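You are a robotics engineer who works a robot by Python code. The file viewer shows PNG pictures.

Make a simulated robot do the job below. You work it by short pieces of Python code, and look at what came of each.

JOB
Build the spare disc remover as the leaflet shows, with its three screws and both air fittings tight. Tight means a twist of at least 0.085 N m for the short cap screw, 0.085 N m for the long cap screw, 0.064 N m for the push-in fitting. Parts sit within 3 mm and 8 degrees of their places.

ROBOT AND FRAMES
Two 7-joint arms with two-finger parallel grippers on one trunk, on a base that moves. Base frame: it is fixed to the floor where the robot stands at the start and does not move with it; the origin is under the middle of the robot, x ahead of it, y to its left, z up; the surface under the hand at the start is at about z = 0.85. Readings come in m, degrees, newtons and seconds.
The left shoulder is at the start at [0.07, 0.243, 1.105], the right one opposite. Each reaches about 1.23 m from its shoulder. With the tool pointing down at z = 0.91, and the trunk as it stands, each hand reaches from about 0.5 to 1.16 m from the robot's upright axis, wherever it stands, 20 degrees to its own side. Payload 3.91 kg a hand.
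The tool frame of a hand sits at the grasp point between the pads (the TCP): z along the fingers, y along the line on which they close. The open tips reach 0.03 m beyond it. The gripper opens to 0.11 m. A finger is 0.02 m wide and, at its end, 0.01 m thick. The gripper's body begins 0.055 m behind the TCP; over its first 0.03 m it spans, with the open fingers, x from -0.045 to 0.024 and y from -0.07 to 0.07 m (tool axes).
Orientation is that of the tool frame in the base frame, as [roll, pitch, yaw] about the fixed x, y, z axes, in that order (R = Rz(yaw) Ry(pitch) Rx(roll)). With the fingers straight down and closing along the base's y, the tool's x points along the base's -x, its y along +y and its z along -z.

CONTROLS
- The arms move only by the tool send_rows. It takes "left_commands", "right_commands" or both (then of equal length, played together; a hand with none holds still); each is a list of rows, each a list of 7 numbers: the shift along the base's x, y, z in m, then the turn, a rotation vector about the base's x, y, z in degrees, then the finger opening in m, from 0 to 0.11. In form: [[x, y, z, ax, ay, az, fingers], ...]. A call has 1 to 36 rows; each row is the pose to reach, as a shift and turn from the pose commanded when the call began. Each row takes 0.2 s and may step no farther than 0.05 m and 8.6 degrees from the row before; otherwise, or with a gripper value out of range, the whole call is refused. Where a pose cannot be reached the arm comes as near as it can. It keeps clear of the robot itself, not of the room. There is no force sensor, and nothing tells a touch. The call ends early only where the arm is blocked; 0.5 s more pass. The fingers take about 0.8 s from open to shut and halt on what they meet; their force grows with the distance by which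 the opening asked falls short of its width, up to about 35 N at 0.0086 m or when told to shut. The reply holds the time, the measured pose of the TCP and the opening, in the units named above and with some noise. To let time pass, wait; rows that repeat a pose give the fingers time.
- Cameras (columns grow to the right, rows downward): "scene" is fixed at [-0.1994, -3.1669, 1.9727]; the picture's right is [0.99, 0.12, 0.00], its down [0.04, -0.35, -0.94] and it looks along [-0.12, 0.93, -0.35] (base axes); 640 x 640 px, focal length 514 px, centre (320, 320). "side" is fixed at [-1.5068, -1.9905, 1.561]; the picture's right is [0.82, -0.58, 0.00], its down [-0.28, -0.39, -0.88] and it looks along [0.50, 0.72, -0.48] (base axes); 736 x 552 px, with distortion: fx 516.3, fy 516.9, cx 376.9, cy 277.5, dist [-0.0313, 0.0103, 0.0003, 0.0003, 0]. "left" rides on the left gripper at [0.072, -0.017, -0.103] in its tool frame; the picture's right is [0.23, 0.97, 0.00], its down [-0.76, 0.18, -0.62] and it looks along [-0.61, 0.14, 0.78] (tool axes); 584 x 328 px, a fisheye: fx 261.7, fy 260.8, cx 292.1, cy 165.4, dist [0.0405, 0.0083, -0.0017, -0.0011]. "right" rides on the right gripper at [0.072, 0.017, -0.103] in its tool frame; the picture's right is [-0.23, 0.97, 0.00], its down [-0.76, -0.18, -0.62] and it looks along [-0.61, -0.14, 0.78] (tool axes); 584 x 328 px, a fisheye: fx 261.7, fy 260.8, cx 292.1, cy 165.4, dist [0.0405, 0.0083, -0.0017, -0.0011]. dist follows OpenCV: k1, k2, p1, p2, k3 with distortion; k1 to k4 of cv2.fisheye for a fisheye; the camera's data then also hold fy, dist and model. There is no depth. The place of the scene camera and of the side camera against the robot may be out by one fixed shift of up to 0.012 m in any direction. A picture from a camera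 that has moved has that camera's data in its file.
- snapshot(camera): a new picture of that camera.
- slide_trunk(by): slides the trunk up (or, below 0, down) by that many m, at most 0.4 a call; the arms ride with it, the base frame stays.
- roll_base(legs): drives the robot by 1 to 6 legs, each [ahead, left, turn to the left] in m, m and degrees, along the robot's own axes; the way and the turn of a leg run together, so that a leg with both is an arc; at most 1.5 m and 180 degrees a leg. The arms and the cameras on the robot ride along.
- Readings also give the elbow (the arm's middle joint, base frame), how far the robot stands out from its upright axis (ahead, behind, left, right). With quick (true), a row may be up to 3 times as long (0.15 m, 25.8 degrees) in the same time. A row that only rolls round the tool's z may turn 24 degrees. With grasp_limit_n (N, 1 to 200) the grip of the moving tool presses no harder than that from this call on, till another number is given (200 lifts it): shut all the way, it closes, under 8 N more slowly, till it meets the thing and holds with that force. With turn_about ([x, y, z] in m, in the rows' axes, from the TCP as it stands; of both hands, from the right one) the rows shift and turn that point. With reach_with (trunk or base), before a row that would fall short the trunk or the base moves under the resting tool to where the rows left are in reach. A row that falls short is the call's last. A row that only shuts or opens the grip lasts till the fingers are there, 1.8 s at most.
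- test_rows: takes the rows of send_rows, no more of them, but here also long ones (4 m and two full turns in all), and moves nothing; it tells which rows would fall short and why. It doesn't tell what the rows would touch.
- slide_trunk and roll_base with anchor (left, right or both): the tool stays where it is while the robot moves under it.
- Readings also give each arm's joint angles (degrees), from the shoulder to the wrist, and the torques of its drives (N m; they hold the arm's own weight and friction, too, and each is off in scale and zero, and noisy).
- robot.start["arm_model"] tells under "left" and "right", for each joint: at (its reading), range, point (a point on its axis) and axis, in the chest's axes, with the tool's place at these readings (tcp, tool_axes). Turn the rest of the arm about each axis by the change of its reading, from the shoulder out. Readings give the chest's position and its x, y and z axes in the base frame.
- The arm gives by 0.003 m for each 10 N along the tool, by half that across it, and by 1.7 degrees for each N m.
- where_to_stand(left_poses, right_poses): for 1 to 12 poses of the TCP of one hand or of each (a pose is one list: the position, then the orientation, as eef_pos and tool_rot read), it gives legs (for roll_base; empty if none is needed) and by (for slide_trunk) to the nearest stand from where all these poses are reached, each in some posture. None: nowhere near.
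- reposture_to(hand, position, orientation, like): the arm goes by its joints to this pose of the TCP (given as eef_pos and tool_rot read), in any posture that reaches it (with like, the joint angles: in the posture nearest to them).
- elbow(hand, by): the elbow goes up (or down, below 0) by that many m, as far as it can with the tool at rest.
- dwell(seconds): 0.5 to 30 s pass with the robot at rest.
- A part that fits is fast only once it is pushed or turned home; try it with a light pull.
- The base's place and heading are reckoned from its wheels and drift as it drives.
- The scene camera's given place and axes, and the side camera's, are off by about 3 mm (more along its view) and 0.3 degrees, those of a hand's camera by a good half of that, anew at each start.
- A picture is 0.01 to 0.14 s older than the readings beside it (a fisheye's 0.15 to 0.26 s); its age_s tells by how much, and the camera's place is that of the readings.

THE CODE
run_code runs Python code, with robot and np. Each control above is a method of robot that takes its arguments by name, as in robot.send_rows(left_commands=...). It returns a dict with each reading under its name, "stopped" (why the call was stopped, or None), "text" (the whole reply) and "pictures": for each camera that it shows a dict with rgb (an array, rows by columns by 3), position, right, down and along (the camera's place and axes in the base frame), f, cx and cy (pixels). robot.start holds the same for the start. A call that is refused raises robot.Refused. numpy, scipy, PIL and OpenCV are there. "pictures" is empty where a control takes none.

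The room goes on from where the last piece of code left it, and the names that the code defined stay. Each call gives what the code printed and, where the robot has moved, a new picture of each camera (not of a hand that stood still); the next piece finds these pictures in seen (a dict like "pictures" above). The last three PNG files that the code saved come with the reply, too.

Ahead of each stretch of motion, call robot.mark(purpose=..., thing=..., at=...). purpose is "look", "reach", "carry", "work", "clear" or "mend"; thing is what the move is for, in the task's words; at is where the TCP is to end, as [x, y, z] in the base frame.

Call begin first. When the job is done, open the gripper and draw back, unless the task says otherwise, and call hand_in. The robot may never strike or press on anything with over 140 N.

Request:
begin()

```text
The code runs in /workdir/runs/start0.
clock: 0.0
left_eef_pos: [0.8878, -0.1043, 1.219]
left_tool_rot: [179.9, 0.1, 180.0]
left_opening: 0.1101
left_joint angles: [104.4, 7.5, -77.2, 62.2, -84.0, 109.1, -122.6]
left_joint torques: [38.93, 2.89, 18.71, -2.77, 0.89, -0.28, 0.2]
left_elbow: [0.5922, 0.2772, 1.2466]
right_eef_pos: [0.4744, -0.5722, 1.125]
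right_tool_rot: [179.9, 0.0, -179.9]
right_opening: 0.1101
right_joint angles: [-42.3, 85.9, 72.0, 124.0, 104.5, -115.9, 33.7]
right_joint torques: [14.66, 30.28, 14.37, -4.14, 0.43, -0.3, 0.16]
right_elbow: [0.0783, -0.7839, 1.0965]
trunk travel left (down, up): [-0.55, 0.39]
robot x, y, heading: [-0.0017, -0.0013, 0.1]
stands out: [0.95, 0.27, 0.364, 0.872]
chest position: [0.0085, -0.0054, 1.1044]
chest axes: [[1.0, 0.0, -0.0082], [0.0, 1.0, 0.0048], [0.0082, -0.0048, 1.0]]
at 0 s; pictures: scene, right, left, side
```

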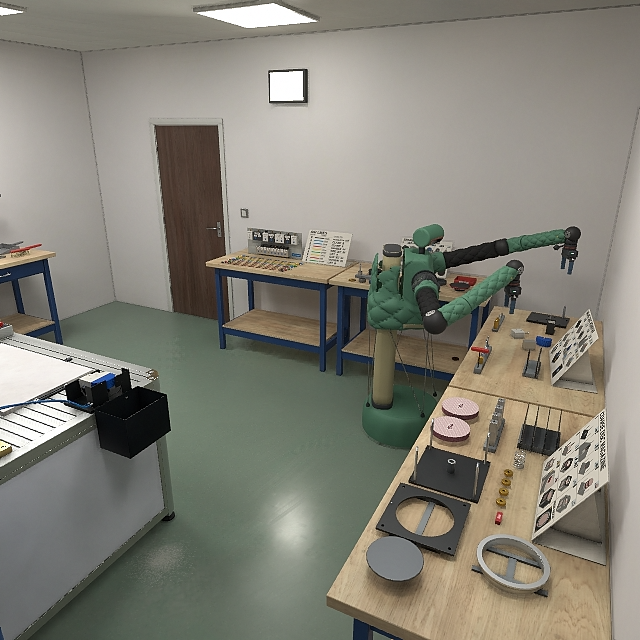

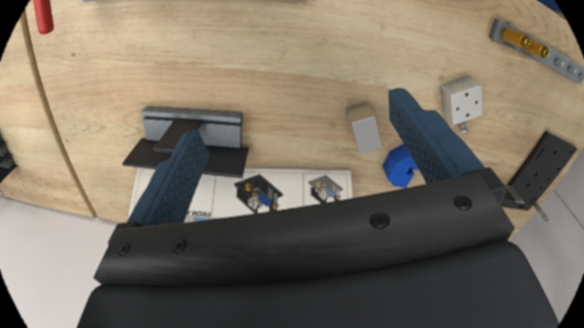

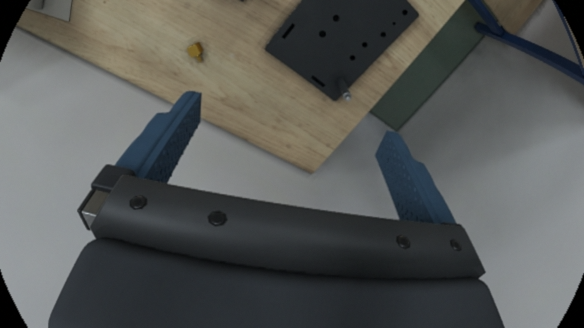

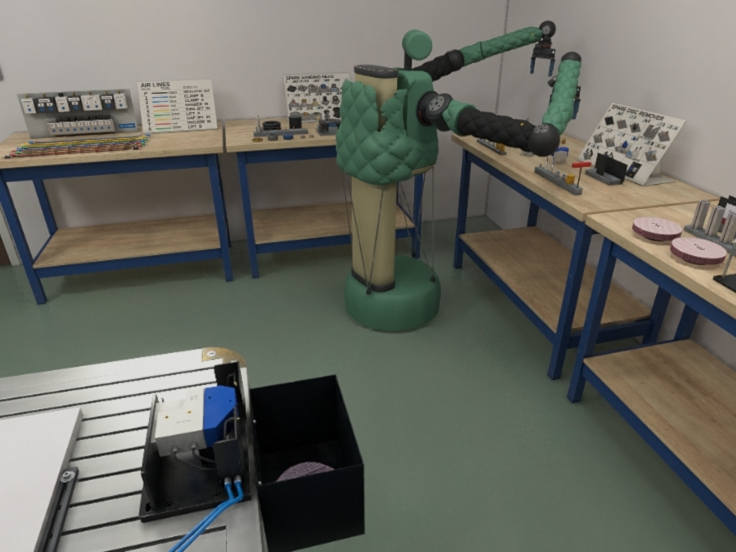

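```python
import numpy as np, cv2, json
from PIL import Image
s=robot.start
print(s.keys())
for k,v in s['pictures'].items():
    print(k,{a:(b if a!='rgb' else b.shape) for a,b in v.items()})
print(json.dumps(s['arm_model'],default=str))
def crop(img,box,sc,name):
    im=Image.fromarray(img).crop(box)
    im=im.resize((int(im.width*sc),int(im.height*sc)),Image.LANCZOS); im.save(name)
P=s['pictures']
crop(P['scene']['rgb'],(440,280,620,420),6,'a.png')
crop(P['side']['rgb'],(460,90,700,220),5,'b.png')
crop(P['right']['rgb'],(0,0,584,328),2.5,'c.png')
```

```text
dict_keys(['stopped', 'text', 'clock', 'left_eef_pos', 'left_tool_rot', 'left_opening', 'left_joint angles', 'left_joint torques', 'left_elbow', 'right_eef_pos', 'right_tool_rot', 'right_opening', 'right_joint angles', 'right_joint torques', 'right_elbow', 'trunk travel left (down, up)', 'robot x, y, heading', 'stands out', 'chest position', 'chest axes', 'pictures', 'arm_model'])
scene {'position': array([-0.1994, -3.1669,  1.9727]), 'right': array([0.9924, 0.1234, 0.    ]), 'down': array([ 0.0435, -0.3498, -0.9358]), 'along': array([-0.1155,  0.9287, -0.3525]), 'f': 514.4, 'cx': 320.0, 'cy': 320.0, 'age_s': 0.095, 'rgb': (640, 640, 3)}
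right {'position': array([ 0.4024, -0.5539,  1.2273]), 'right': array([ 0.2274,  0.9738, -0.0012]), 'down': array([ 0.7627, -0.1773,  0.6219]), 'along': array([ 0.6055, -0.1423, -0.783 ]), 'f': 261.7, 'cx': 292.1, 'cy': 165.4, 'fy': 260.8, 'dist': array([ 0.0405,  0.0083, -0.0017, -0.0011]), 'model': 'fisheye', 'age_s': 0.202, 'rgb': (328, 584, 3)}
left {'position': array([ 0.8157, -0.1214,  1.3219]), 'right': array([-0.227 ,  0.9739,  0.0021]), 'down': array([0.7615, 0.176 , 0.6238]), 'along': array([ 0.6072,  0.1432, -0.7816]), 'f': 261.7, 'cx': 292.1, 'cy': 165.4, 'fy': 260.8, 'dist': array([ 0.0405,  0.0083, -0.0017, -0.0011]), 'model': 'fisheye', 'age_s': 0.187, 'rgb': (328, 584, 3)}
side {'position': array([-1.5068, -1.9905,  1.561 ]), 'right': array([ 0.8181, -0.5751,  0.    ]), 'down': array([-0.2754, -0.3918, -0.8779]), 'along': array([ 0.5049,  0.7182, -0.4789]), 'f': 516.3, 'cx': 376.9, 'cy': 277.5, 'fy': 516.9, 'dist': array([-0.0313,  0.0103,  0.0003,  0.0003,  0.    ]), 'model': 'radial', 'age_s': 0.101, 'rgb': (552, 736, 3)}
{"left": {"at": [104.42, 7.51, -77.18, 62.22, -83.97, 109.07, -122.64], "range": [[-66.0, 170.0], [-23.0, 147.0], [-147.0, 147.0], [2.0, 144.0], [-164.0, 164.0], [-115.0, 115.0], [-172.0, 172.0]], "point": [[0.0609, 0.1612, 0.0005], [0.0609, 0.2478, 0.0001], [0.2163, 0.2692, 0.0413], [0.5815, 0.2833, 0.1469], [0.6925, 0.1777, 0.2054], [0.8639, -0.0914, 0.3212], [0.8648, -0.0918, 0.2662]], "axis": [[0.0, -1.0, 0.0048], [-0.257, 0.0047, 0.9664], [-0.9581, -0.132, -0.2542], [0.2786, -0.2245, -0.9338], [-0.505, 0.7928, -0.3413], [0.8416, 0.54, 0.0089], [-0.0158, 0.0082, 0.9998]], "slides": [false, false, false, false, false, false, false], "tcp": [0.8669, -0.0929, 0.1313], "tool_axes": [[-0.9999, -0.0007, -0.0158], [-0.0006, 1.0, -0.0083],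 [0.0158, -0.0082, -0.9998]]}, "right": {"at": [-42.3, 85.89, 72.05, 124.03, 104.52, -115.85, 33.73], "range": [[-66.0, 170.0], [-23.0, 147.0], [-147.0, 147.0], [2.0, 144.0], [-164.0, 164.0], [-115.0, 115.0], [-172.0, 172.0]], "point": [[0.0609, -0.1505, 0.002], [0.0609, -0.2372, 0.0024], [0.0531, -0.399, -0.0055], [0.067, -0.7792, -0.0053], [0.2019, -0.7307, 0.0744], [0.4536, -0.5597, 0.2248], [0.4545, -0.5602, 0.1699]], "axis": [[0.0, -1.0, 0.0048], [-0.7452, 0.0032, 0.6668], [-0.0479, -0.9977, -0.0487], [-0.5039, -0.0179, 0.8636], [0.7415, 0.5037, 0.4431], [0.5551, -0.8316, 0.0164], [0.0157, -0.0092, -0.9998]], "slides": [false, false, false, false, false, false, false], "tcp": [0.4566, -0.5615, 0.0349], "tool_axes": [[-0.9999, -0.0001, -0.0157], [0.0001, 1.0, -0.0092], [0.0157, -0.0092, -0.9998]]}}
at 0 s; pictures: a.png, b.png, c.png
```

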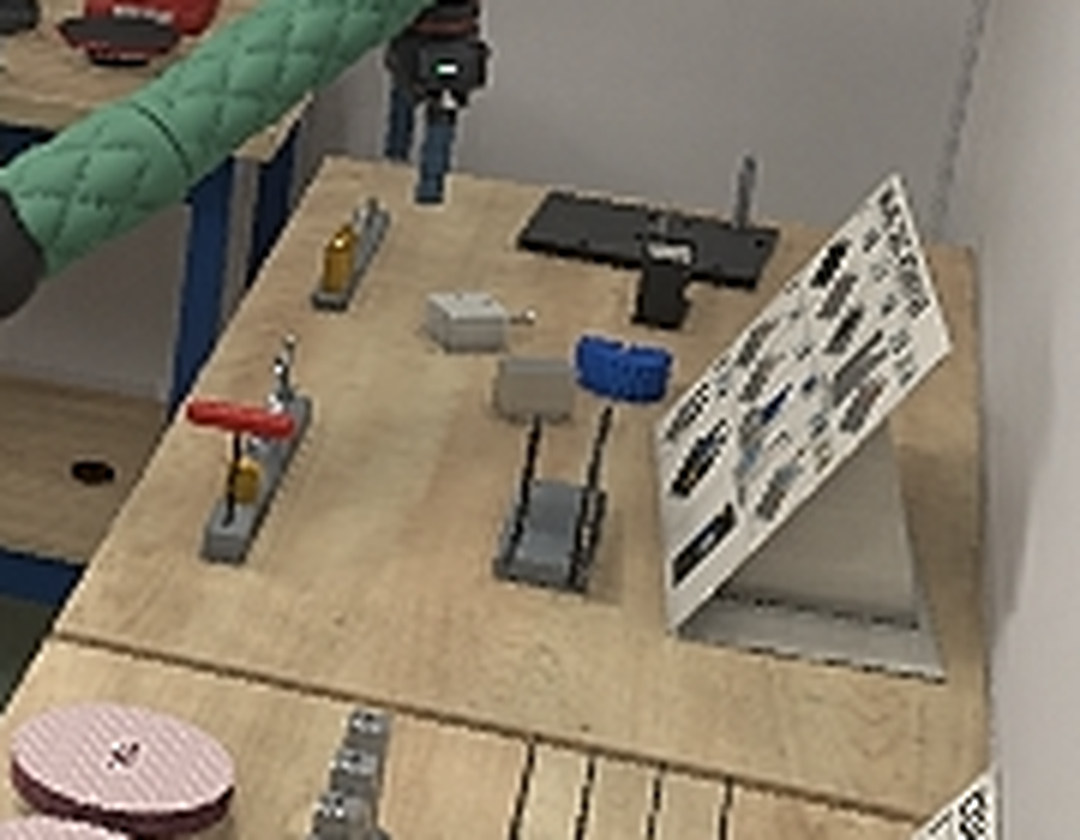

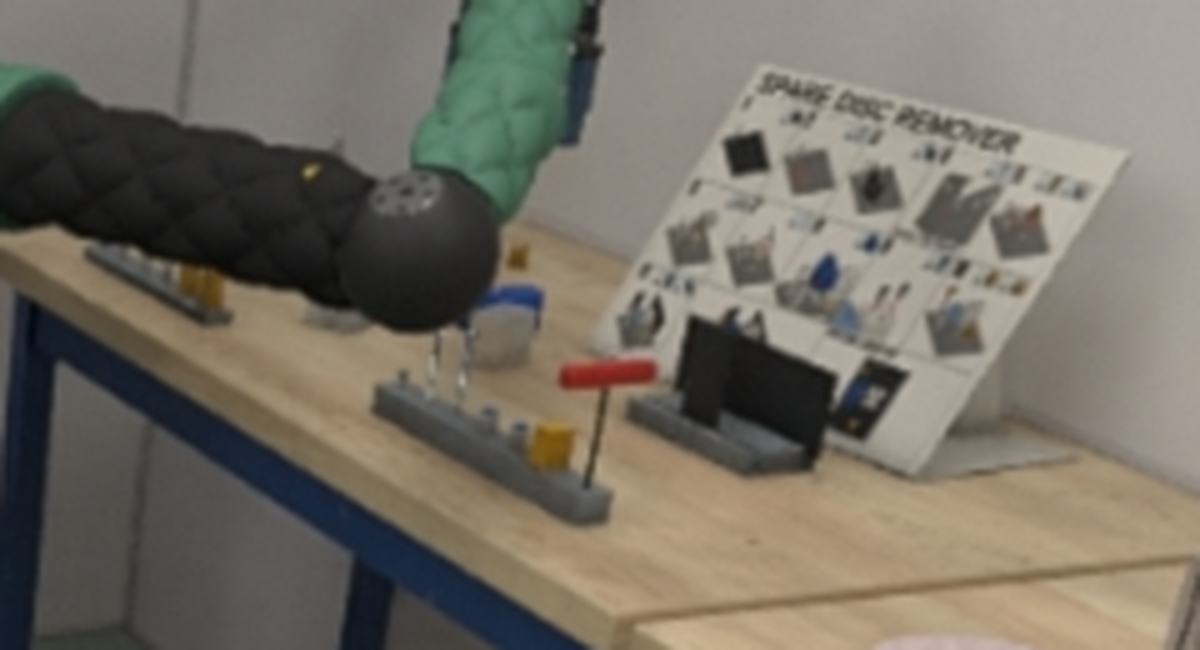

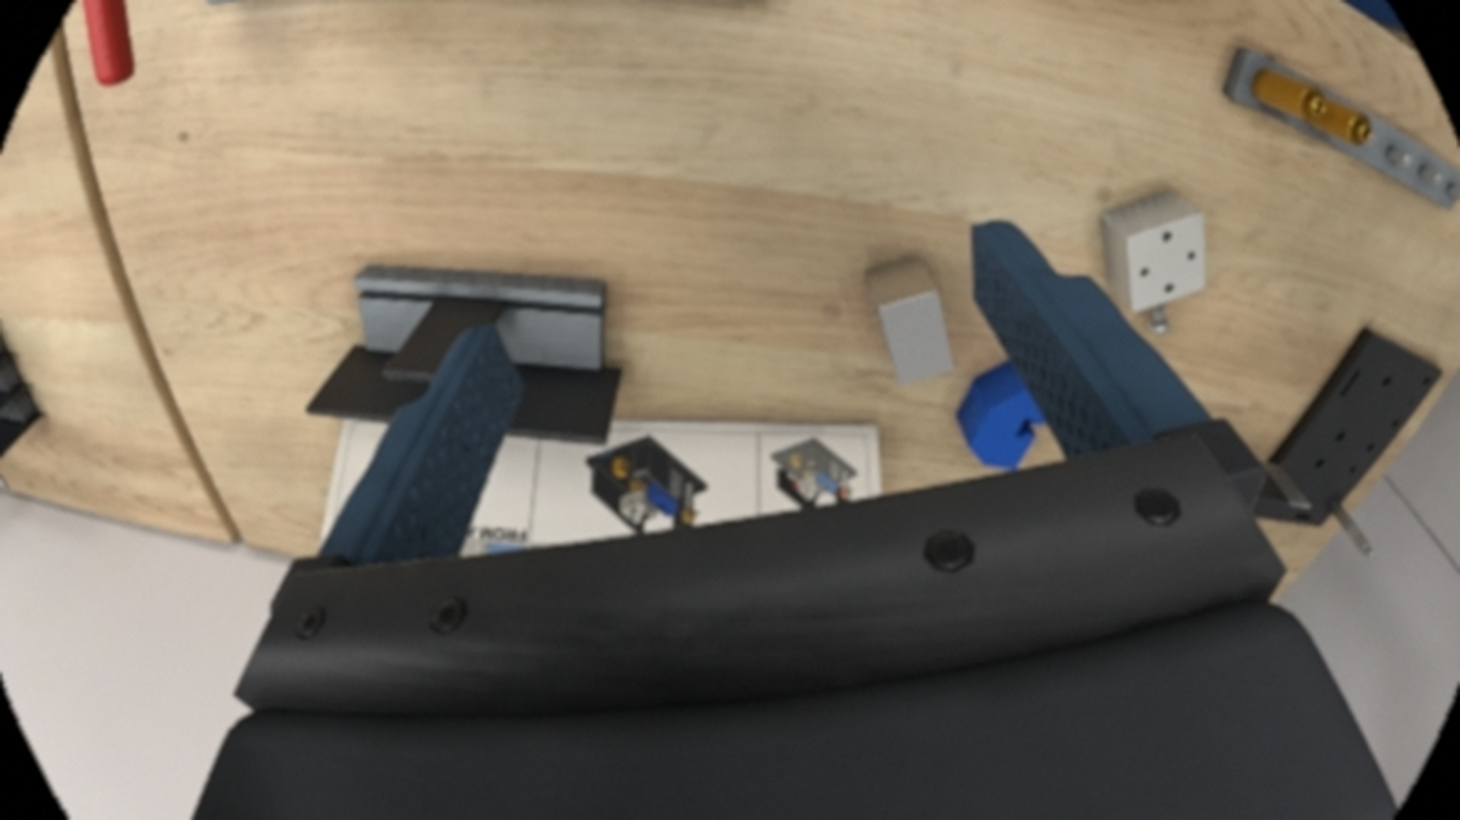

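```python
from scipy.spatial.transform import Rotation as Rot, Slerp
def camR(c): return np.stack([c['right'],c['down'],c['along']],1)
def camK(c): return np.array([[c['f'],0,c['cx']],[0,c.get('fy',c['f']),c['cy']],[0,0,1.]])
def proj(c,X):
    X=np.atleast_2d(np.array(X,float)); Y=(X-c['position'])@camR(c)
    m=c.get('model')
    if m=='fisheye':
        r=np.hypot(Y[:,0],Y[:,1]); th=np.arctan2(r,Y[:,2]); k=c['dist']
        td=th*(1+k[0]*th**2+k[1]*th**4+k[2]*th**6+k[3]*th**8)
        sc=td/np.maximum(r,1e-12)
        return np.stack([c['f']*Y[:,0]*sc+c['cx'],c['fy']*Y[:,1]*sc+c['cy']],1)
    x=Y[:,0]/Y[:,2]; y=Y[:,1]/Y[:,2]
    if m=='radial':
        k1,k2,p1,p2,k3=c['dist']; r2=x*x+y*y; q=1+k1*r2+k2*r2*r2+k3*r2**3
        x,y=x*q+2*p1*x*y+p2*(r2+2*x*x), y*q+p1*(r2+2*y*y)+2*p2*x*y
    return np.stack([c['f']*x+c['cx'],c.get('fy',c['f'])*y+c['cy']],1)
def ray(c,uv):
    uv=np.atleast_2d(np.array(uv,float)); m=c.get('model')
    x=(uv[:,0]-c['cx'])/c['f']; y=(uv[:,1]-c['cy'])/c.get('fy',c['f'])
    if m=='fisheye':
        td=np.hypot(x,y); th=td.copy(); k=c['dist']
        for _ in range(12):
            f=th*(1+k[0]*th**2+k[1]*th**4+k[2]*th**6+k[3]*th**8)-td
            th-=f/(1+3*k[0]*th**2+5*k[1]*th**4+7*k[2]*th**6+9*k[3]*th**8)
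        s=np.sin(th)/np.maximum(td,1e-12); d=np.stack([x*s,y*s,np.cos(th)],1)
    else:
        if m=='radial':
            p=cv2.undistortPoints(uv.reshape(-1,1,2),camK(c),np.array(c['dist'])).reshape(-1,2); x,y=p[:,0],p[:,1]
        d=np.stack([x,y,np.ones_like(x)],1); d/=np.linalg.norm(d,axis=1,keepdims=True)
    return d@camR(c).T
def onz(c,uv,z):
    d=ray(c,uv); t=(z-c['position'][2])/d[:,2]
    return c['position']+d*t[:,None]
def tri(obs):
    A=np.zeros((3,3)); b=np.zeros(3)
    for c,uv in obs:
        d=ray(c,uv)[0]; M=np.eye(3)-np.outer(d,d); A+=M; b+=M@c['position']
    X=np.linalg.solve(A,b)
    return X,[np.round(proj(c,X)[0]-uv,1) for c,uv in obs]
np.set_printoptions(precision=4,suppress=True,linewidth=160)
def sc_(x,y): return (440+x/6-.5,280+y/6-.5)
def sd_(x,y): return (460+x/5-.5,90+y/5-.5)
for n,a,b in [('TL',(897,173),(762,65)),('TR',(952,350),(1130,150)),('BR',(672,635),(915,475)),('BL',(655,430),(592,345)),('key',(240,418),(607,373))]:
    print(n,tri([(P['scene'],sc_(*a)),(P['side'],sd_(*b))]))
print(onz(P['right'],[(878/2.5,427/2.5),(343/2.5,420/2.5)],0.85))
print(onz(P['left'],[(313,173),(20,29),(466,0)],0.85))
print(onz(P['scene'],[sc_(325,157),sc_(55,635),sc_(975,248)],0.85))
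crop(P['side']['rgb'],(120,350,300,552),5,'a.png')
crop(P['scene']['rgb'],(50,355,180,460),7,'b.png')
crop(P['left']['rgb'],(0,0,584,200),2.5,'c.png')
```

```text
TL (array([ 0.8421, -0.5753,  1.1228]), [array([ 0.2, -1.5]), array([0. , 1.6])])
TR (array([ 0.7426, -0.9738,  1.1233]), [array([ 0.2, -2. ]), array([0. , 2.2])])
BR (array([ 0.5991, -0.9375,  0.8649]), [array([ 0.3, -2. ]), array([0.2, 2.2])])
BL (array([ 0.6937, -0.5483,  0.8697]), [array([ 0.3, -1.8]), array([0.1, 2. ])])
key (array([ 0.2798, -0.837 ,  0.9825]), [array([ 0.2, -1.4]), array([0.1, 1.8])])
[[ 0.7324 -0.5161  0.85  ]
 [ 0.6282 -0.9369  0.85  ]]
[[ 1.1937  0.0185  0.85  ]
 [ 0.9327 -0.7316  0.85  ]
 [ 0.7294  0.1883  0.85  ]]
[[ 0.5515  0.2041  0.85  ]
 [ 0.1299 -0.9872  0.85  ]
 [ 1.1599 -0.0089  0.85  ]]
at 0 s; pictures: a.png, b.png, c.png
```

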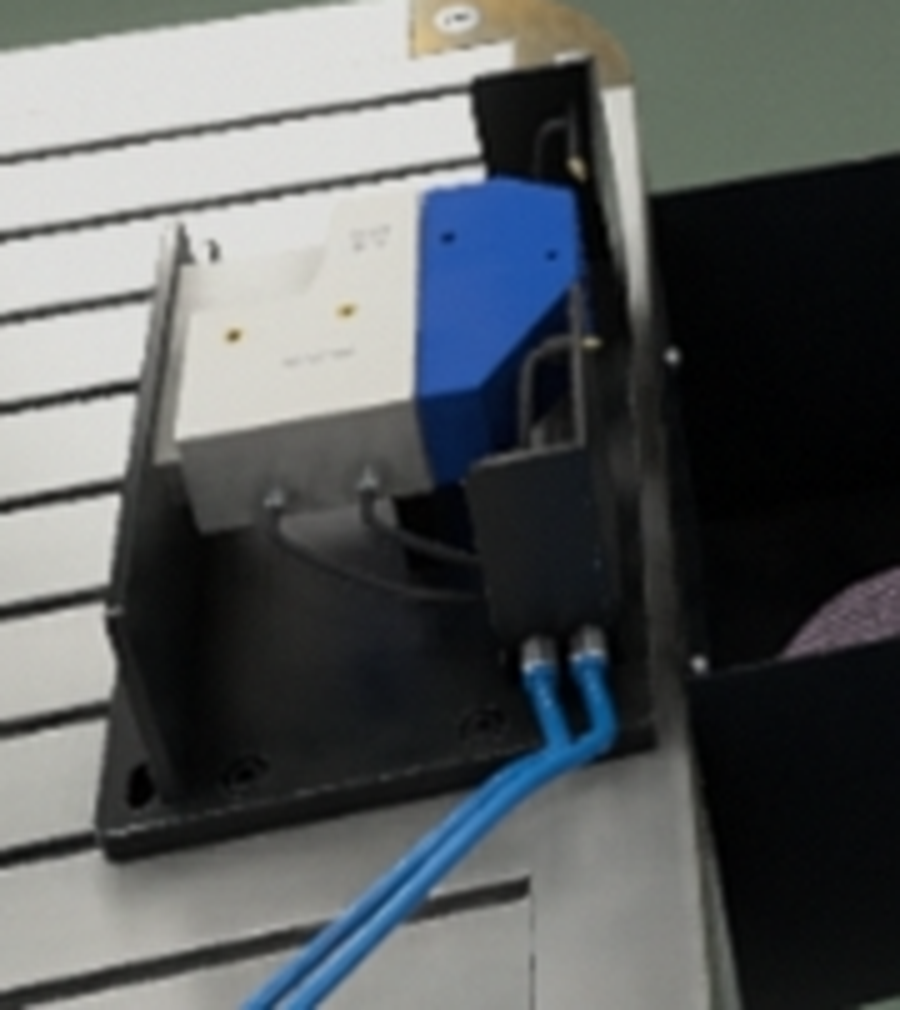

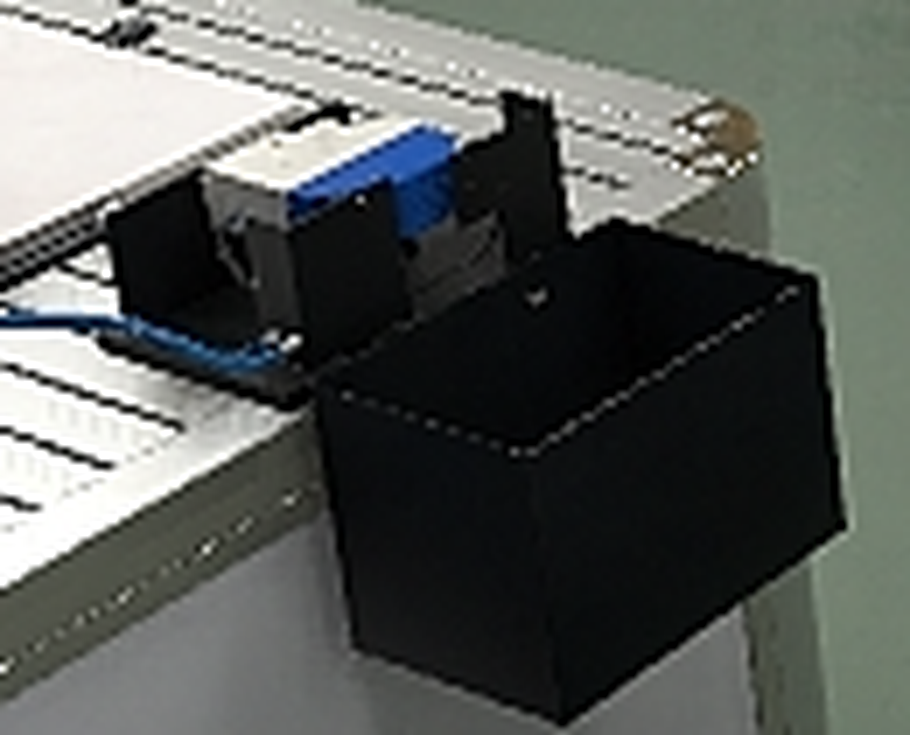

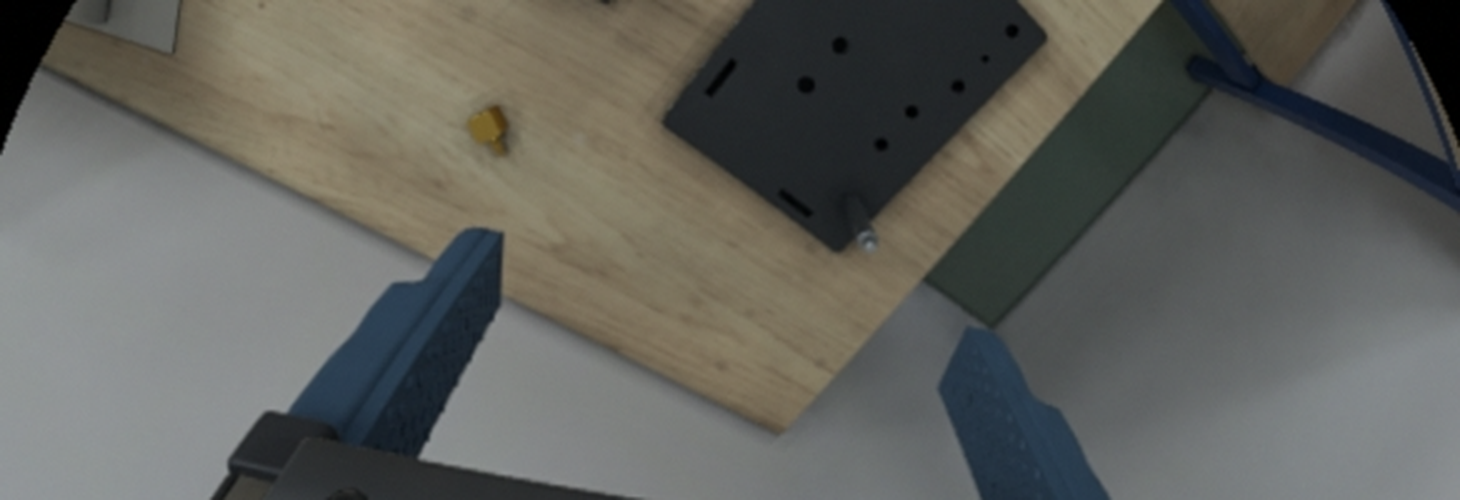

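```python
def Rrpy(r): return Rot.from_euler('xyz',r,degrees=True).as_matrix()
def rpy(R): return Rot.from_matrix(R).as_euler('xyz',degrees=True)
def Rz(a): return Rot.from_euler('z',a,degrees=True).as_matrix()
def Rax(ax,a): ax=np.array(ax,float); return Rot.from_rotvec(ax/np.linalg.norm(ax)*np.radians(a)).as_matrix()
RD=np.diag([-1.,1,-1])
def down(yaw): return Rz(yaw)@RD
cmd={h:dict(p=np.array(s[h+'_eef_pos'],float),R=RD.copy(),g=0.11) for h in('left','right')}
last=s
def path(h,wps,v=0.045,w=8.0,ease=True):
    """wps: list of (p,R,g); returns list of absolute poses, time-parametrised smoothly"""
    c=cmd[h]; pts=[(c['p'],c['R'],c['g'])]
    for p,R,g in wps:
        q=pts[-1]; pts.append((q[0] if p is None else np.array(p,float),q[1] if R is None else R,q[2] if g is None else g))
    L=[]
    for a,b in zip(pts[:-1],pts[1:]):
        L.append(max(np.linalg.norm(b[0]-a[0])/v,np.degrees(Rot.from_matrix(b[1]@a[1].T).magnitude())/w,1e-6))
    S=np.r_[0,np.cumsum(L)]; T=S[-1]
    if ease and T>2:
        n=int(np.ceil(T+1.0)); wts=np.ones(n); wts[0]=wts[-1]=0.5
    else:
        n=max(1,int(np.ceil(T))); wts=np.ones(n)
    ts=np.cumsum(wts)/wts.sum()*T; out=[]
    for t in ts:
        i=min(np.searchsorted(S,t-1e-9)-1,len(L)-1); i=max(i,0); u=min(1,(t-S[i])/L[i]); a,b=pts[i],pts[i+1]
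        R=Rot.from_rotvec(Rot.from_matrix(b[1]@a[1].T).as_rotvec()*u).as_matrix()@a[1]
        out.append((a[0]+(b[0]-a[0])*u,R,a[2]+(b[2]-a[2])*u))
    return out
def torows(h,poses):
    c=cmd[h]
    return [[*map(float,p-c['p']),*map(float,np.degrees(Rot.from_matrix(R@c['R'].T).as_rotvec())),float(np.clip(g,0,0.11))] for p,R,g in poses]
def meas(h,r=None):
    r=r or last; return np.array(r[h+'_eef_pos']),Rrpy(r[h+'_tool_rot'])
def report(h):
    p,R=meas(h); c=cmd[h]
    print(h,'pos',p,'err mm',np.round((p-c['p'])*1e3,1),'rot err',np.round(np.degrees(Rot.from_matrix(R@c['R'].T).as_rotvec()),1),'open',last[h+'_opening'],'q',last[h+'_joint angles'],'t',last['clock'])
def play(verbose=True,**kw):
    global last
    hs={h:list(kw.pop(h)) for h in('left','right') if h in kw}
    n=max(len(v) for v in hs.values())
    for h in hs: hs[h]+= [hs[h][-1]]*(n-len(hs[h]))
    nch=int(np.ceil(n/36)); sz=int(np.ceil(n/nch))
    for i in range(0,n,sz):
        args={h+'_commands':torows(h,v[i:i+sz]) for h,v in hs.items()}
        r=robot.send_rows(**args,**kw); last=r
        for h,v in hs.items():
            p,R,g=v[i:i+sz][-1]; cmd[h]=dict(p=np.array(p),R=R,g=g)
        if r['stopped']:
            print('STOPPED',r['stopped']); print(r['text']); break
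    if verbose:
        for h in hs: report(h)
    return r
def go(h,*wps,v=0.045,w=8.0,ease=True,**kw): return play(**{h:path(h,wps,v,w,ease)},**kw)
def test(h,*wps):
    ps=[];q=(cmd[h]['p'],cmd[h]['R'],cmd[h]['g'])
    for p,R,g in wps:
        q=(q[0] if p is None else np.array(p,float),q[1] if R is None else R,q[2] if g is None else g); ps.append(q)
    r=robot.test_rows(**{h+'_commands':torows(h,ps)}); print(r['text']); return r
CAM={}
for h in('left','right'):
    p,R=meas(h); c=P[h]; CAM[h]=(R.T@(c['position']-p),R.T@camR(c)); print(h,CAM[h])
def fakecam(h,p,R):
    c=dict(P[h]); c['position']=p+R@CAM[h][0]; M=R@CAM[h][1]; c['right'],c['down'],c['along']=M.T; return c
LF=np.array([[0.8421,-0.5753,1.1228],[0.7426,-0.9738,1.1233],[0.5991,-0.9375,0.8649],[0.6937,-0.5483,0.8697]])
lr=LF[1]-LF[0]+LF[2]-LF[3]; lr[2]=0; lr/=np.linalg.norm(lr)
lu=LF[0]-LF[3]+LF[1]-LF[2]; lu-=lr*(lu@lr); lu/=np.linalg.norm(lu); ln=np.cross(lr,lu); lc=LF.mean(0)
print(lr,lu,ln,lc)
def lookpose(h,target,dirv,d,uv,upv):
    # put pixel uv on target, seen along dirv from distance d; picture's down along upv
    c0=fakecam(h,np.zeros(3),np.eye(3)); a=ray(c0,uv)[0]; b=c0['down']-a*(a@c0['down']); b/=np.linalg.norm(b)
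    A=np.array(dirv,float)/np.linalg.norm(dirv); B=upv-A*(A@upv); B/=np.linalg.norm(B)
    R=np.stack([A,B,np.cross(A,B)],1)@np.stack([a,b,np.cross(a,b)],1).T
    return np.array(target)-A*d-R@CAM[h][0],R
p1,R1=lookpose('right',lc+lu*0.03,-ln,0.27,(292,100),lu)
print(p1,rpy(R1),proj(fakecam('right',p1,R1),LF),(p1-lc)@ln)
test('right',(p1,R1,None))
```

```text
left (array([ 0.0719, -0.0169, -0.1031]), array([[ 0.227 , -0.7626, -0.6058],
       [ 0.9739,  0.1771,  0.1418],
       [-0.0008, -0.6222,  0.7829]]))
right (array([ 0.072 ,  0.0186, -0.1023]), array([[-0.2291, -0.7624, -0.6053],
       [ 0.9734, -0.1775, -0.1447],
       [ 0.0029, -0.6222,  0.7827]]))
[-0.2393 -0.971   0.    ] [ 0.4895 -0.1206  0.8636] [-0.8386  0.2066  0.5041] [ 0.7194 -0.7587  0.9952]
[ 0.6238 -0.7365  1.1172] [-170.8606   34.5292 -177.6841] [[455.667  202.7581]
 [130.3934 203.1649]
 [123.1038 -35.4806]
 [459.9536 -34.9007]] 0.1462769919966187
every row is in reach
at 0 s; pictures: scene, side
```

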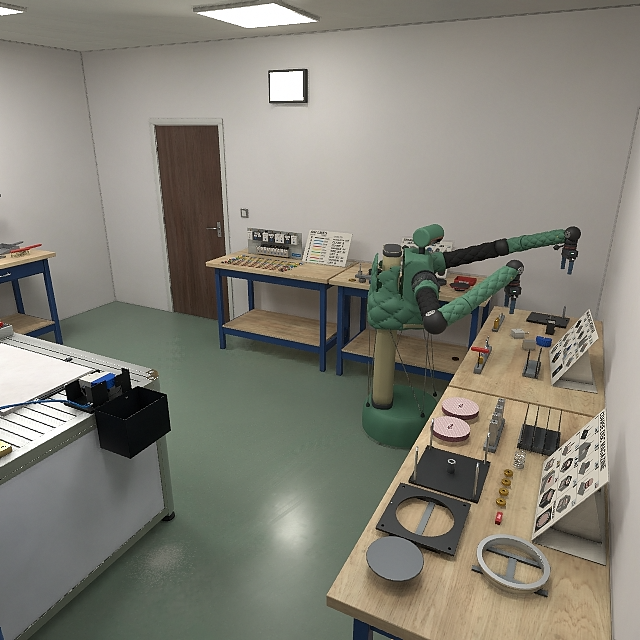

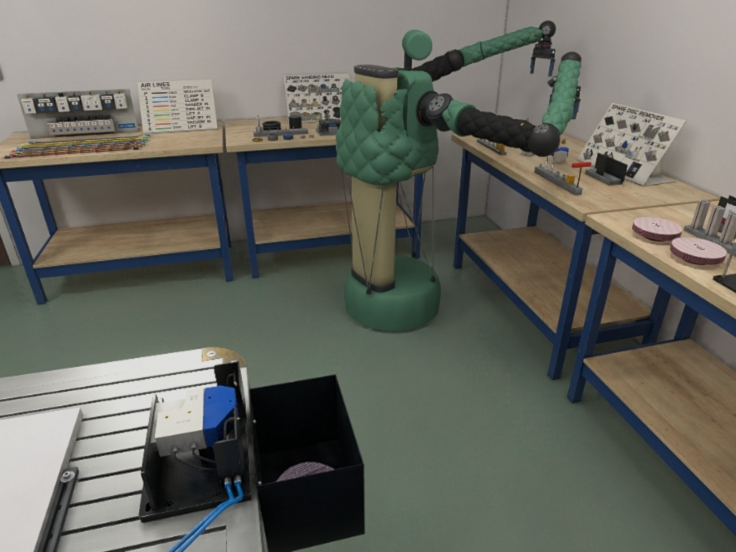

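```python
def snap(h,n=4):
    cs=[]
    for i in range(n):
        r=robot.snapshot(camera=h); cs.append(r['pictures'][h])
    c=dict(cs[-1]); c['rgb']=np.mean([x['rgb'].astype(np.float32) for x in cs],0)
    c['position']=np.mean([x['position'] for x in cs],0)
    M=Rot.from_matrix(np.array([camR(x) for x in cs])).mean().as_matrix(); c['right'],c['down'],c['along']=M.T
    return c
def u8(a): return np.clip(a,0,255).astype(np.uint8)
def rect(c,o,ex,ey,xr,yr,ppm):
    xs=np.arange(xr[0],xr[1],1/ppm); ys=np.arange(yr[1],yr[0],-1/ppm)
    X,Y=np.meshgrid(xs,ys); W=np.array(o)+X[...,None]*np.array(ex)+Y[...,None]*np.array(ey)
    uv=proj(c,W.reshape(-1,3)).reshape(X.shape+(2,)).astype(np.float32)
    return cv2.remap(np.asarray(c['rgb'],np.float32),uv[...,0],uv[...,1],cv2.INTER_LANCZOS4)
def save(a,n): Image.fromarray(u8(a)).save(n)
p1,R1=lookpose('right',lc+lu*0.035,-ln,0.205,(292,92),lu)
print(p1,(p1+R1[:,2]*0.03-lc)@ln)
robot.mark(purpose='look',thing='leaflet',at=list(map(float,p1)))
go('right',(p1,R1,None))
V={}
V['l1']=snap('right',6)
save(rect(V['l1'],lc,lr,lu,(-.23,.23),(-.1,.16),3400),'a.png')
```

```text
[ 0.6819 -0.7508  1.0925] 0.05439125274818365
right pos [ 0.6836 -0.75    1.0956] err mm [1.7 0.8 3.1] rot err [ 0.   0.2 -0. ] open 0.1101 q [-41.9, 87.6, 60.0, 104.0, 76.3, -73.9, 12.8] t 2.9
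at 3 s; pictures: scene, right, side, a.png
```

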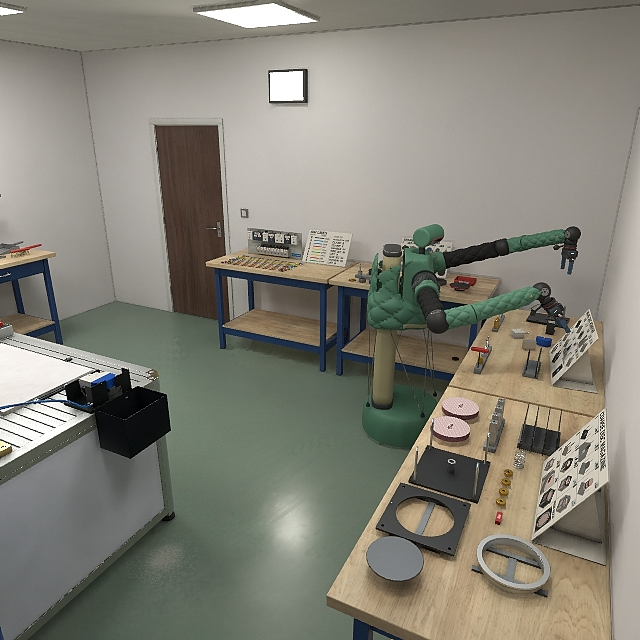

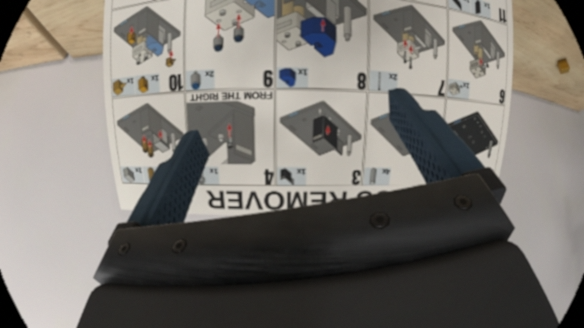

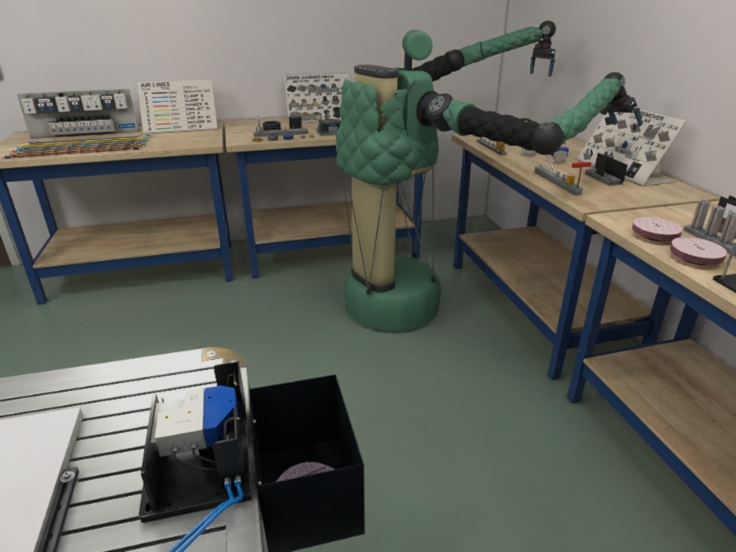

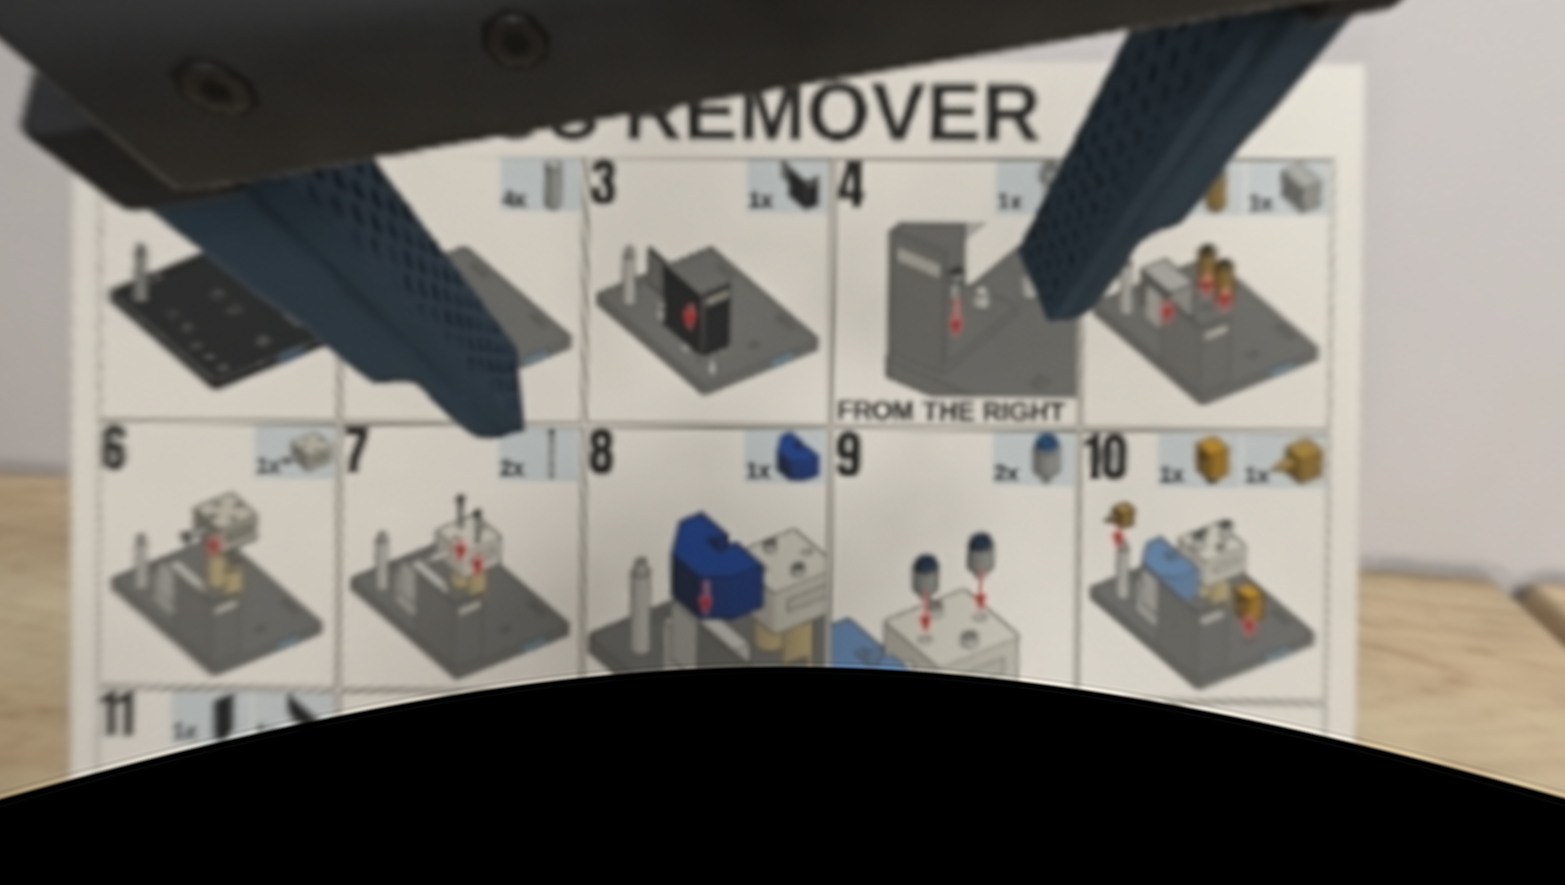

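```python
lc2=lc-ln*0.012
p2,R2=lookpose('right',lc2+lu*0.04+lr*0.095,-ln,0.19,(292,92),lu)
print(p2,(p2+R2[:,2]*0.03-lc)@ln)
robot.mark(purpose='look',thing='leaflet',at=list(map(float,p2)))
go('right',(p2,R2,None))
V['l2']=snap('right',8)
save(rect(V['l2'],lc2,lr,lu,(-.07,.19),(-.06,.125),6000),'a.png')
```

```text
[ 0.6842 -0.8492  1.0832] 0.027391252748183867
right pos [ 0.6805 -0.8504  1.0847] err mm [-3.7 -1.2  1.5] rot err [ 0.   0.2 -0.1] open 0.1101 q [-39.8, 86.5, 57.9, 93.5, 79.1, -71.6, 1.2] t 4.7
at 5 s; pictures: scene, right, side, a.png
```

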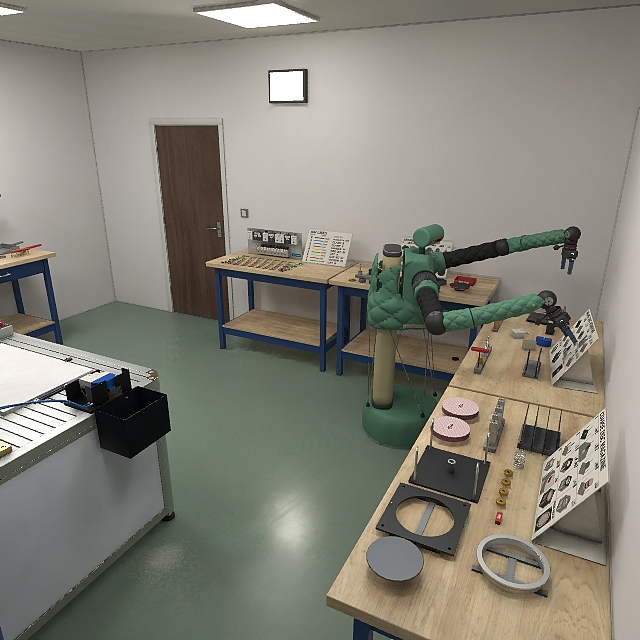

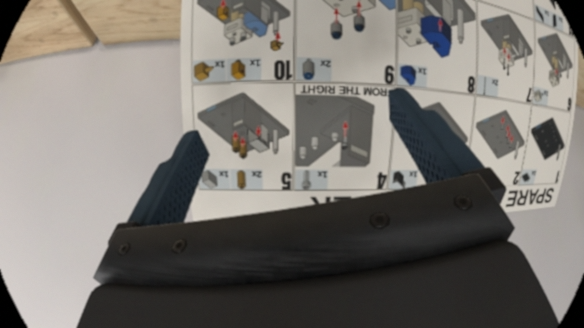

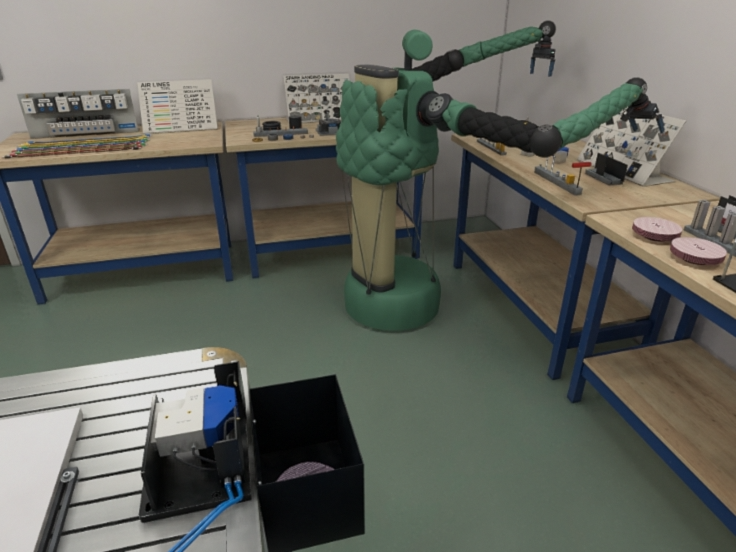

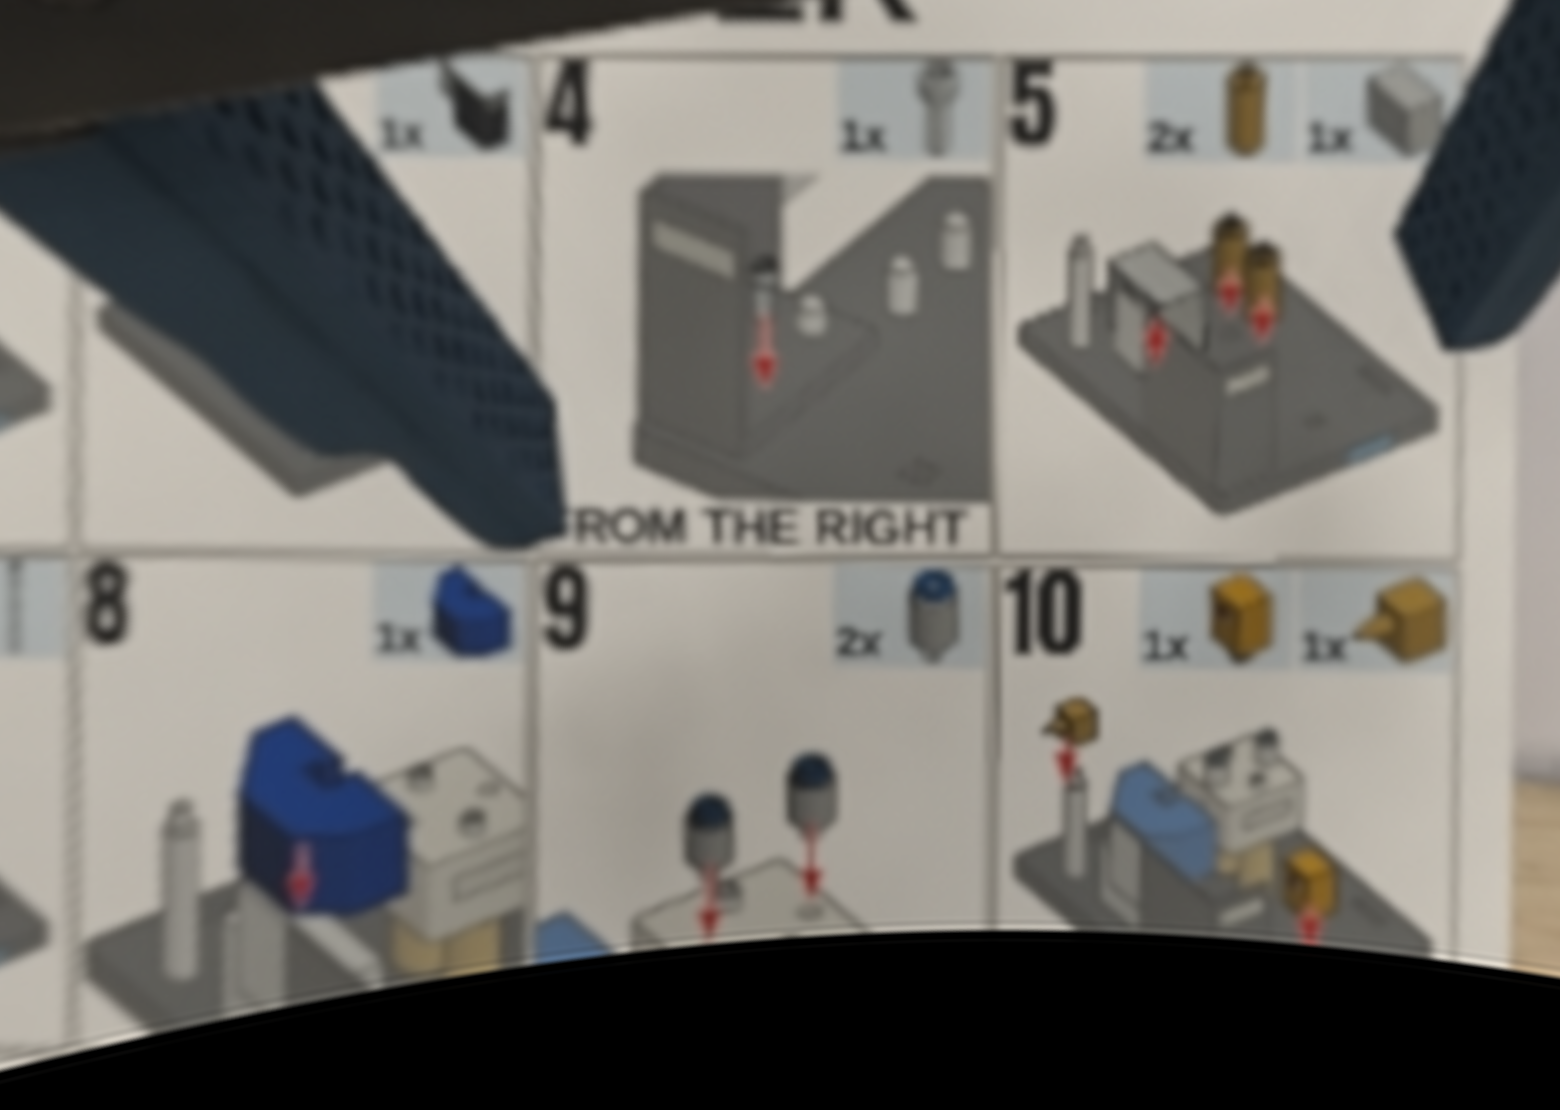

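```python
def w1(x,y): return lc+lr*(-.23+x/3400)+lu*(.16-y/3400)
def w2(x,y): return lc2+lr*(-.07+x/6000)+lu*(.125-y/6000)
for a,b in [((832,427),(536,555)),((1080,429),(996,558)),((1333,431),(1457,563)),((832,158),(540,56)),((585,424),(72,550)),((925,625),(709,920))]:
    X,e=tri([(V['l1'],proj(V['l1'],w1(*a))[0]),(V['l2'],proj(V['l2'],w2(*b))[0])]); print(X,e,(X-lc)@np.stack([lr,lu,ln],1))
for i in range(4):
    r=robot.snapshot(camera='right'); print(r['text'] if i==0 else '', r.get('right_eef_pos'), r['pictures']['right']['position'])
print(last['text'])
```

```text
[ 0.7485 -0.7825  1.0137] [array([-0.1, -1.1]), array([-0. ,  1.2])] [ 0.0161  0.0331 -0.02  ]
[ 0.7286 -0.8598  1.0135] [array([-0.1, -1. ]), array([0.1, 1.1])] [ 0.0959  0.0326 -0.0194]
[ 0.7059 -0.9345  1.0153] [array([-0.2, -1. ]), array([0.1, 1.2])] [ 0.1739  0.032  -0.0149]
[ 0.7926 -0.7933  1.0883] [array([ 0. , -1.1]), array([-0. ,  1.1])] [ 0.0161  0.1205 -0.0216]
[ 0.7667 -0.7052  1.0153] [array([-0. , -1.1]), array([-0. ,  1.1])] [-0.0632  0.0341 -0.0185]
[ 0.7101 -0.804   0.9588] [array([-0.1, -0.7]), array([0. , 0.8])] [ 0.0461 -0.0305 -0.0199]
taken None [ 0.5633 -0.8208  1.1213]
 None [ 0.5633 -0.8208  1.1213]
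 None [ 0.5633 -0.8208  1.1213]
 None [ 0.5633 -0.8208  1.1213]
clock: 4.7
left_eef_pos: [0.8874, -0.1043, 1.2189]
left_tool_rot: [179.8, 0.0, 180.0]
left_opening: 0.1101
left_joint angles: [104.4, 7.7, -77.2, 62.4, -83.9, 109.1, -122.6]
left_joint torques: [40.84, 4.08, 18.33, -2.6, 0.93, 0.02, -0.05]
left_elbow: [0.5926, 0.2815, 1.2478]
right_eef_pos: [0.6805, -0.8504, 1.0847]
right_tool_rot: [-170.3, 36.0, -177.5]
right_opening: 0.1101
right_joint angles: [-39.8, 86.5, 57.9, 93.5, 79.1, -71.6, 1.2]
right_joint torques: [18.27, 38.07, 17.89, 1.07, 0.15, 0.49, -0.1]
right_elbow: [0.0861, -0.781, 1.0923]
right joints allow a turn about the tool's z of: [170.0, -170.0]
trunk travel left (down, up): [-0.55, 0.39]
robot x, y, heading: [-0.0017, -0.0013, 0.1]
stands out: [0.95, 0.27, 0.365, 0.92]
chest position: [0.0097, -0.0059, 1.1048]
chest axes: [[1.0, 0.0, -0.0086], [0.0001, 1.0, 0.0057], [0.0086, -0.0057, 0.9999]]
at 5 s; pictures: none, as the robot has not moved
```

```python
lc3=lc-ln*0.02
def rs_(x,y): return (x/2.5-.3,y/2.5-.3)
for n,a,b,c_ in [('big plate top far-left',(607,408),(690,316),(606,440)),('big top right',(583,487),(836,375),(309,411)),('blk',(535,362),(505,305),(915,335)),('cyl',(465,303),None,(1168,262)),('blue',(622,347),(510,290),(1005,430))]:
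    ob=[(P['scene'],sc_(*a)),(P['right'],rs_(*c_))]
    X,e=tri(ob); print(n,X,e,(X-lc3)@np.stack([lr,lu,ln],1))
dv=Rax(lr,-12)@ln
if dv[2]<ln[2]: dv=Rax(lr,12)@ln
p3,R3=lookpose('right',lc3-lu*0.075-lr*0.075,-dv,0.195,(292,88),lu)
print(p3,rpy(R3),(p3+R3[:,2]*0.03-lc3)@ln,p3+R3[:,2]*0.03)
print(proj(fakecam('right',p3,R3),[lc3+lr*a+lu*b for a,b in[(-.222,-.142),(.016,-.142),(-.222,-.054),(.016,-.054),(.096,-.142),(-.1,.033)]]))
```

```text
big plate top far-left [ 0.6155 -0.6795  0.9388] [array([ 1.7, -1. ]), array([-1.1, -6.5])] [-0.052  -0.109   0.0951]
big top right [ 0.5493 -0.8578  0.9437] [array([ 1.8, -0.8]), array([-0.9, -5.4])] [ 0.1369 -0.1157  0.1162]
blk [ 0.6086 -0.4933  0.9016] [array([ 1.7, -0.8]), array([-0.9, -6.5])] [-0.2312 -0.1671  0.1205]
cyl [ 0.5914 -0.32    0.8893] [array([ 2.2, -0.8]), array([-0.6, -7.9])] [-0.3954 -0.2069  0.1646]
blue [ 0.6988 -0.4354  0.8988] [array([ 1.6, -1.1]), array([-1.2, -5.8])] [-0.309  -0.1323  0.0555]
[ 0.6855 -0.6745  0.9925] [-173.7431   25.4776 -179.1301] 0.03943678762677799 [ 0.6984 -0.6775  0.9656]
[[460.2863  24.4579]
 [180.3918  14.3538]
 [467.5271 122.7048]
 [174.2538 119.1217]
 [102.92    29.2273]
 [324.6436 231.4599]]
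at 5 s; pictures: none, as the robot has not moved
```

```python
robot.mark(purpose='look',thing='leaflet',at=list(map(float,p3)))
go('right',(p3,R3,None))
V['l3']=snap('right',8)
save(rect(V['l3'],lc3,lr,lu,(-.235,.105),(-.15,.04),4600),'a.png')
```

```text
right pos [ 0.6831 -0.6754  0.9958] err mm [-2.4 -0.9  3.3] rot err [ 0.2 -0.  -0.3] open 0.1101 q [-41.5, 90.8, 48.7, 109.1, 77.9, -74.4, 21.9] t 6.5
at 7 s; pictures: scene, right, side, a.png
```

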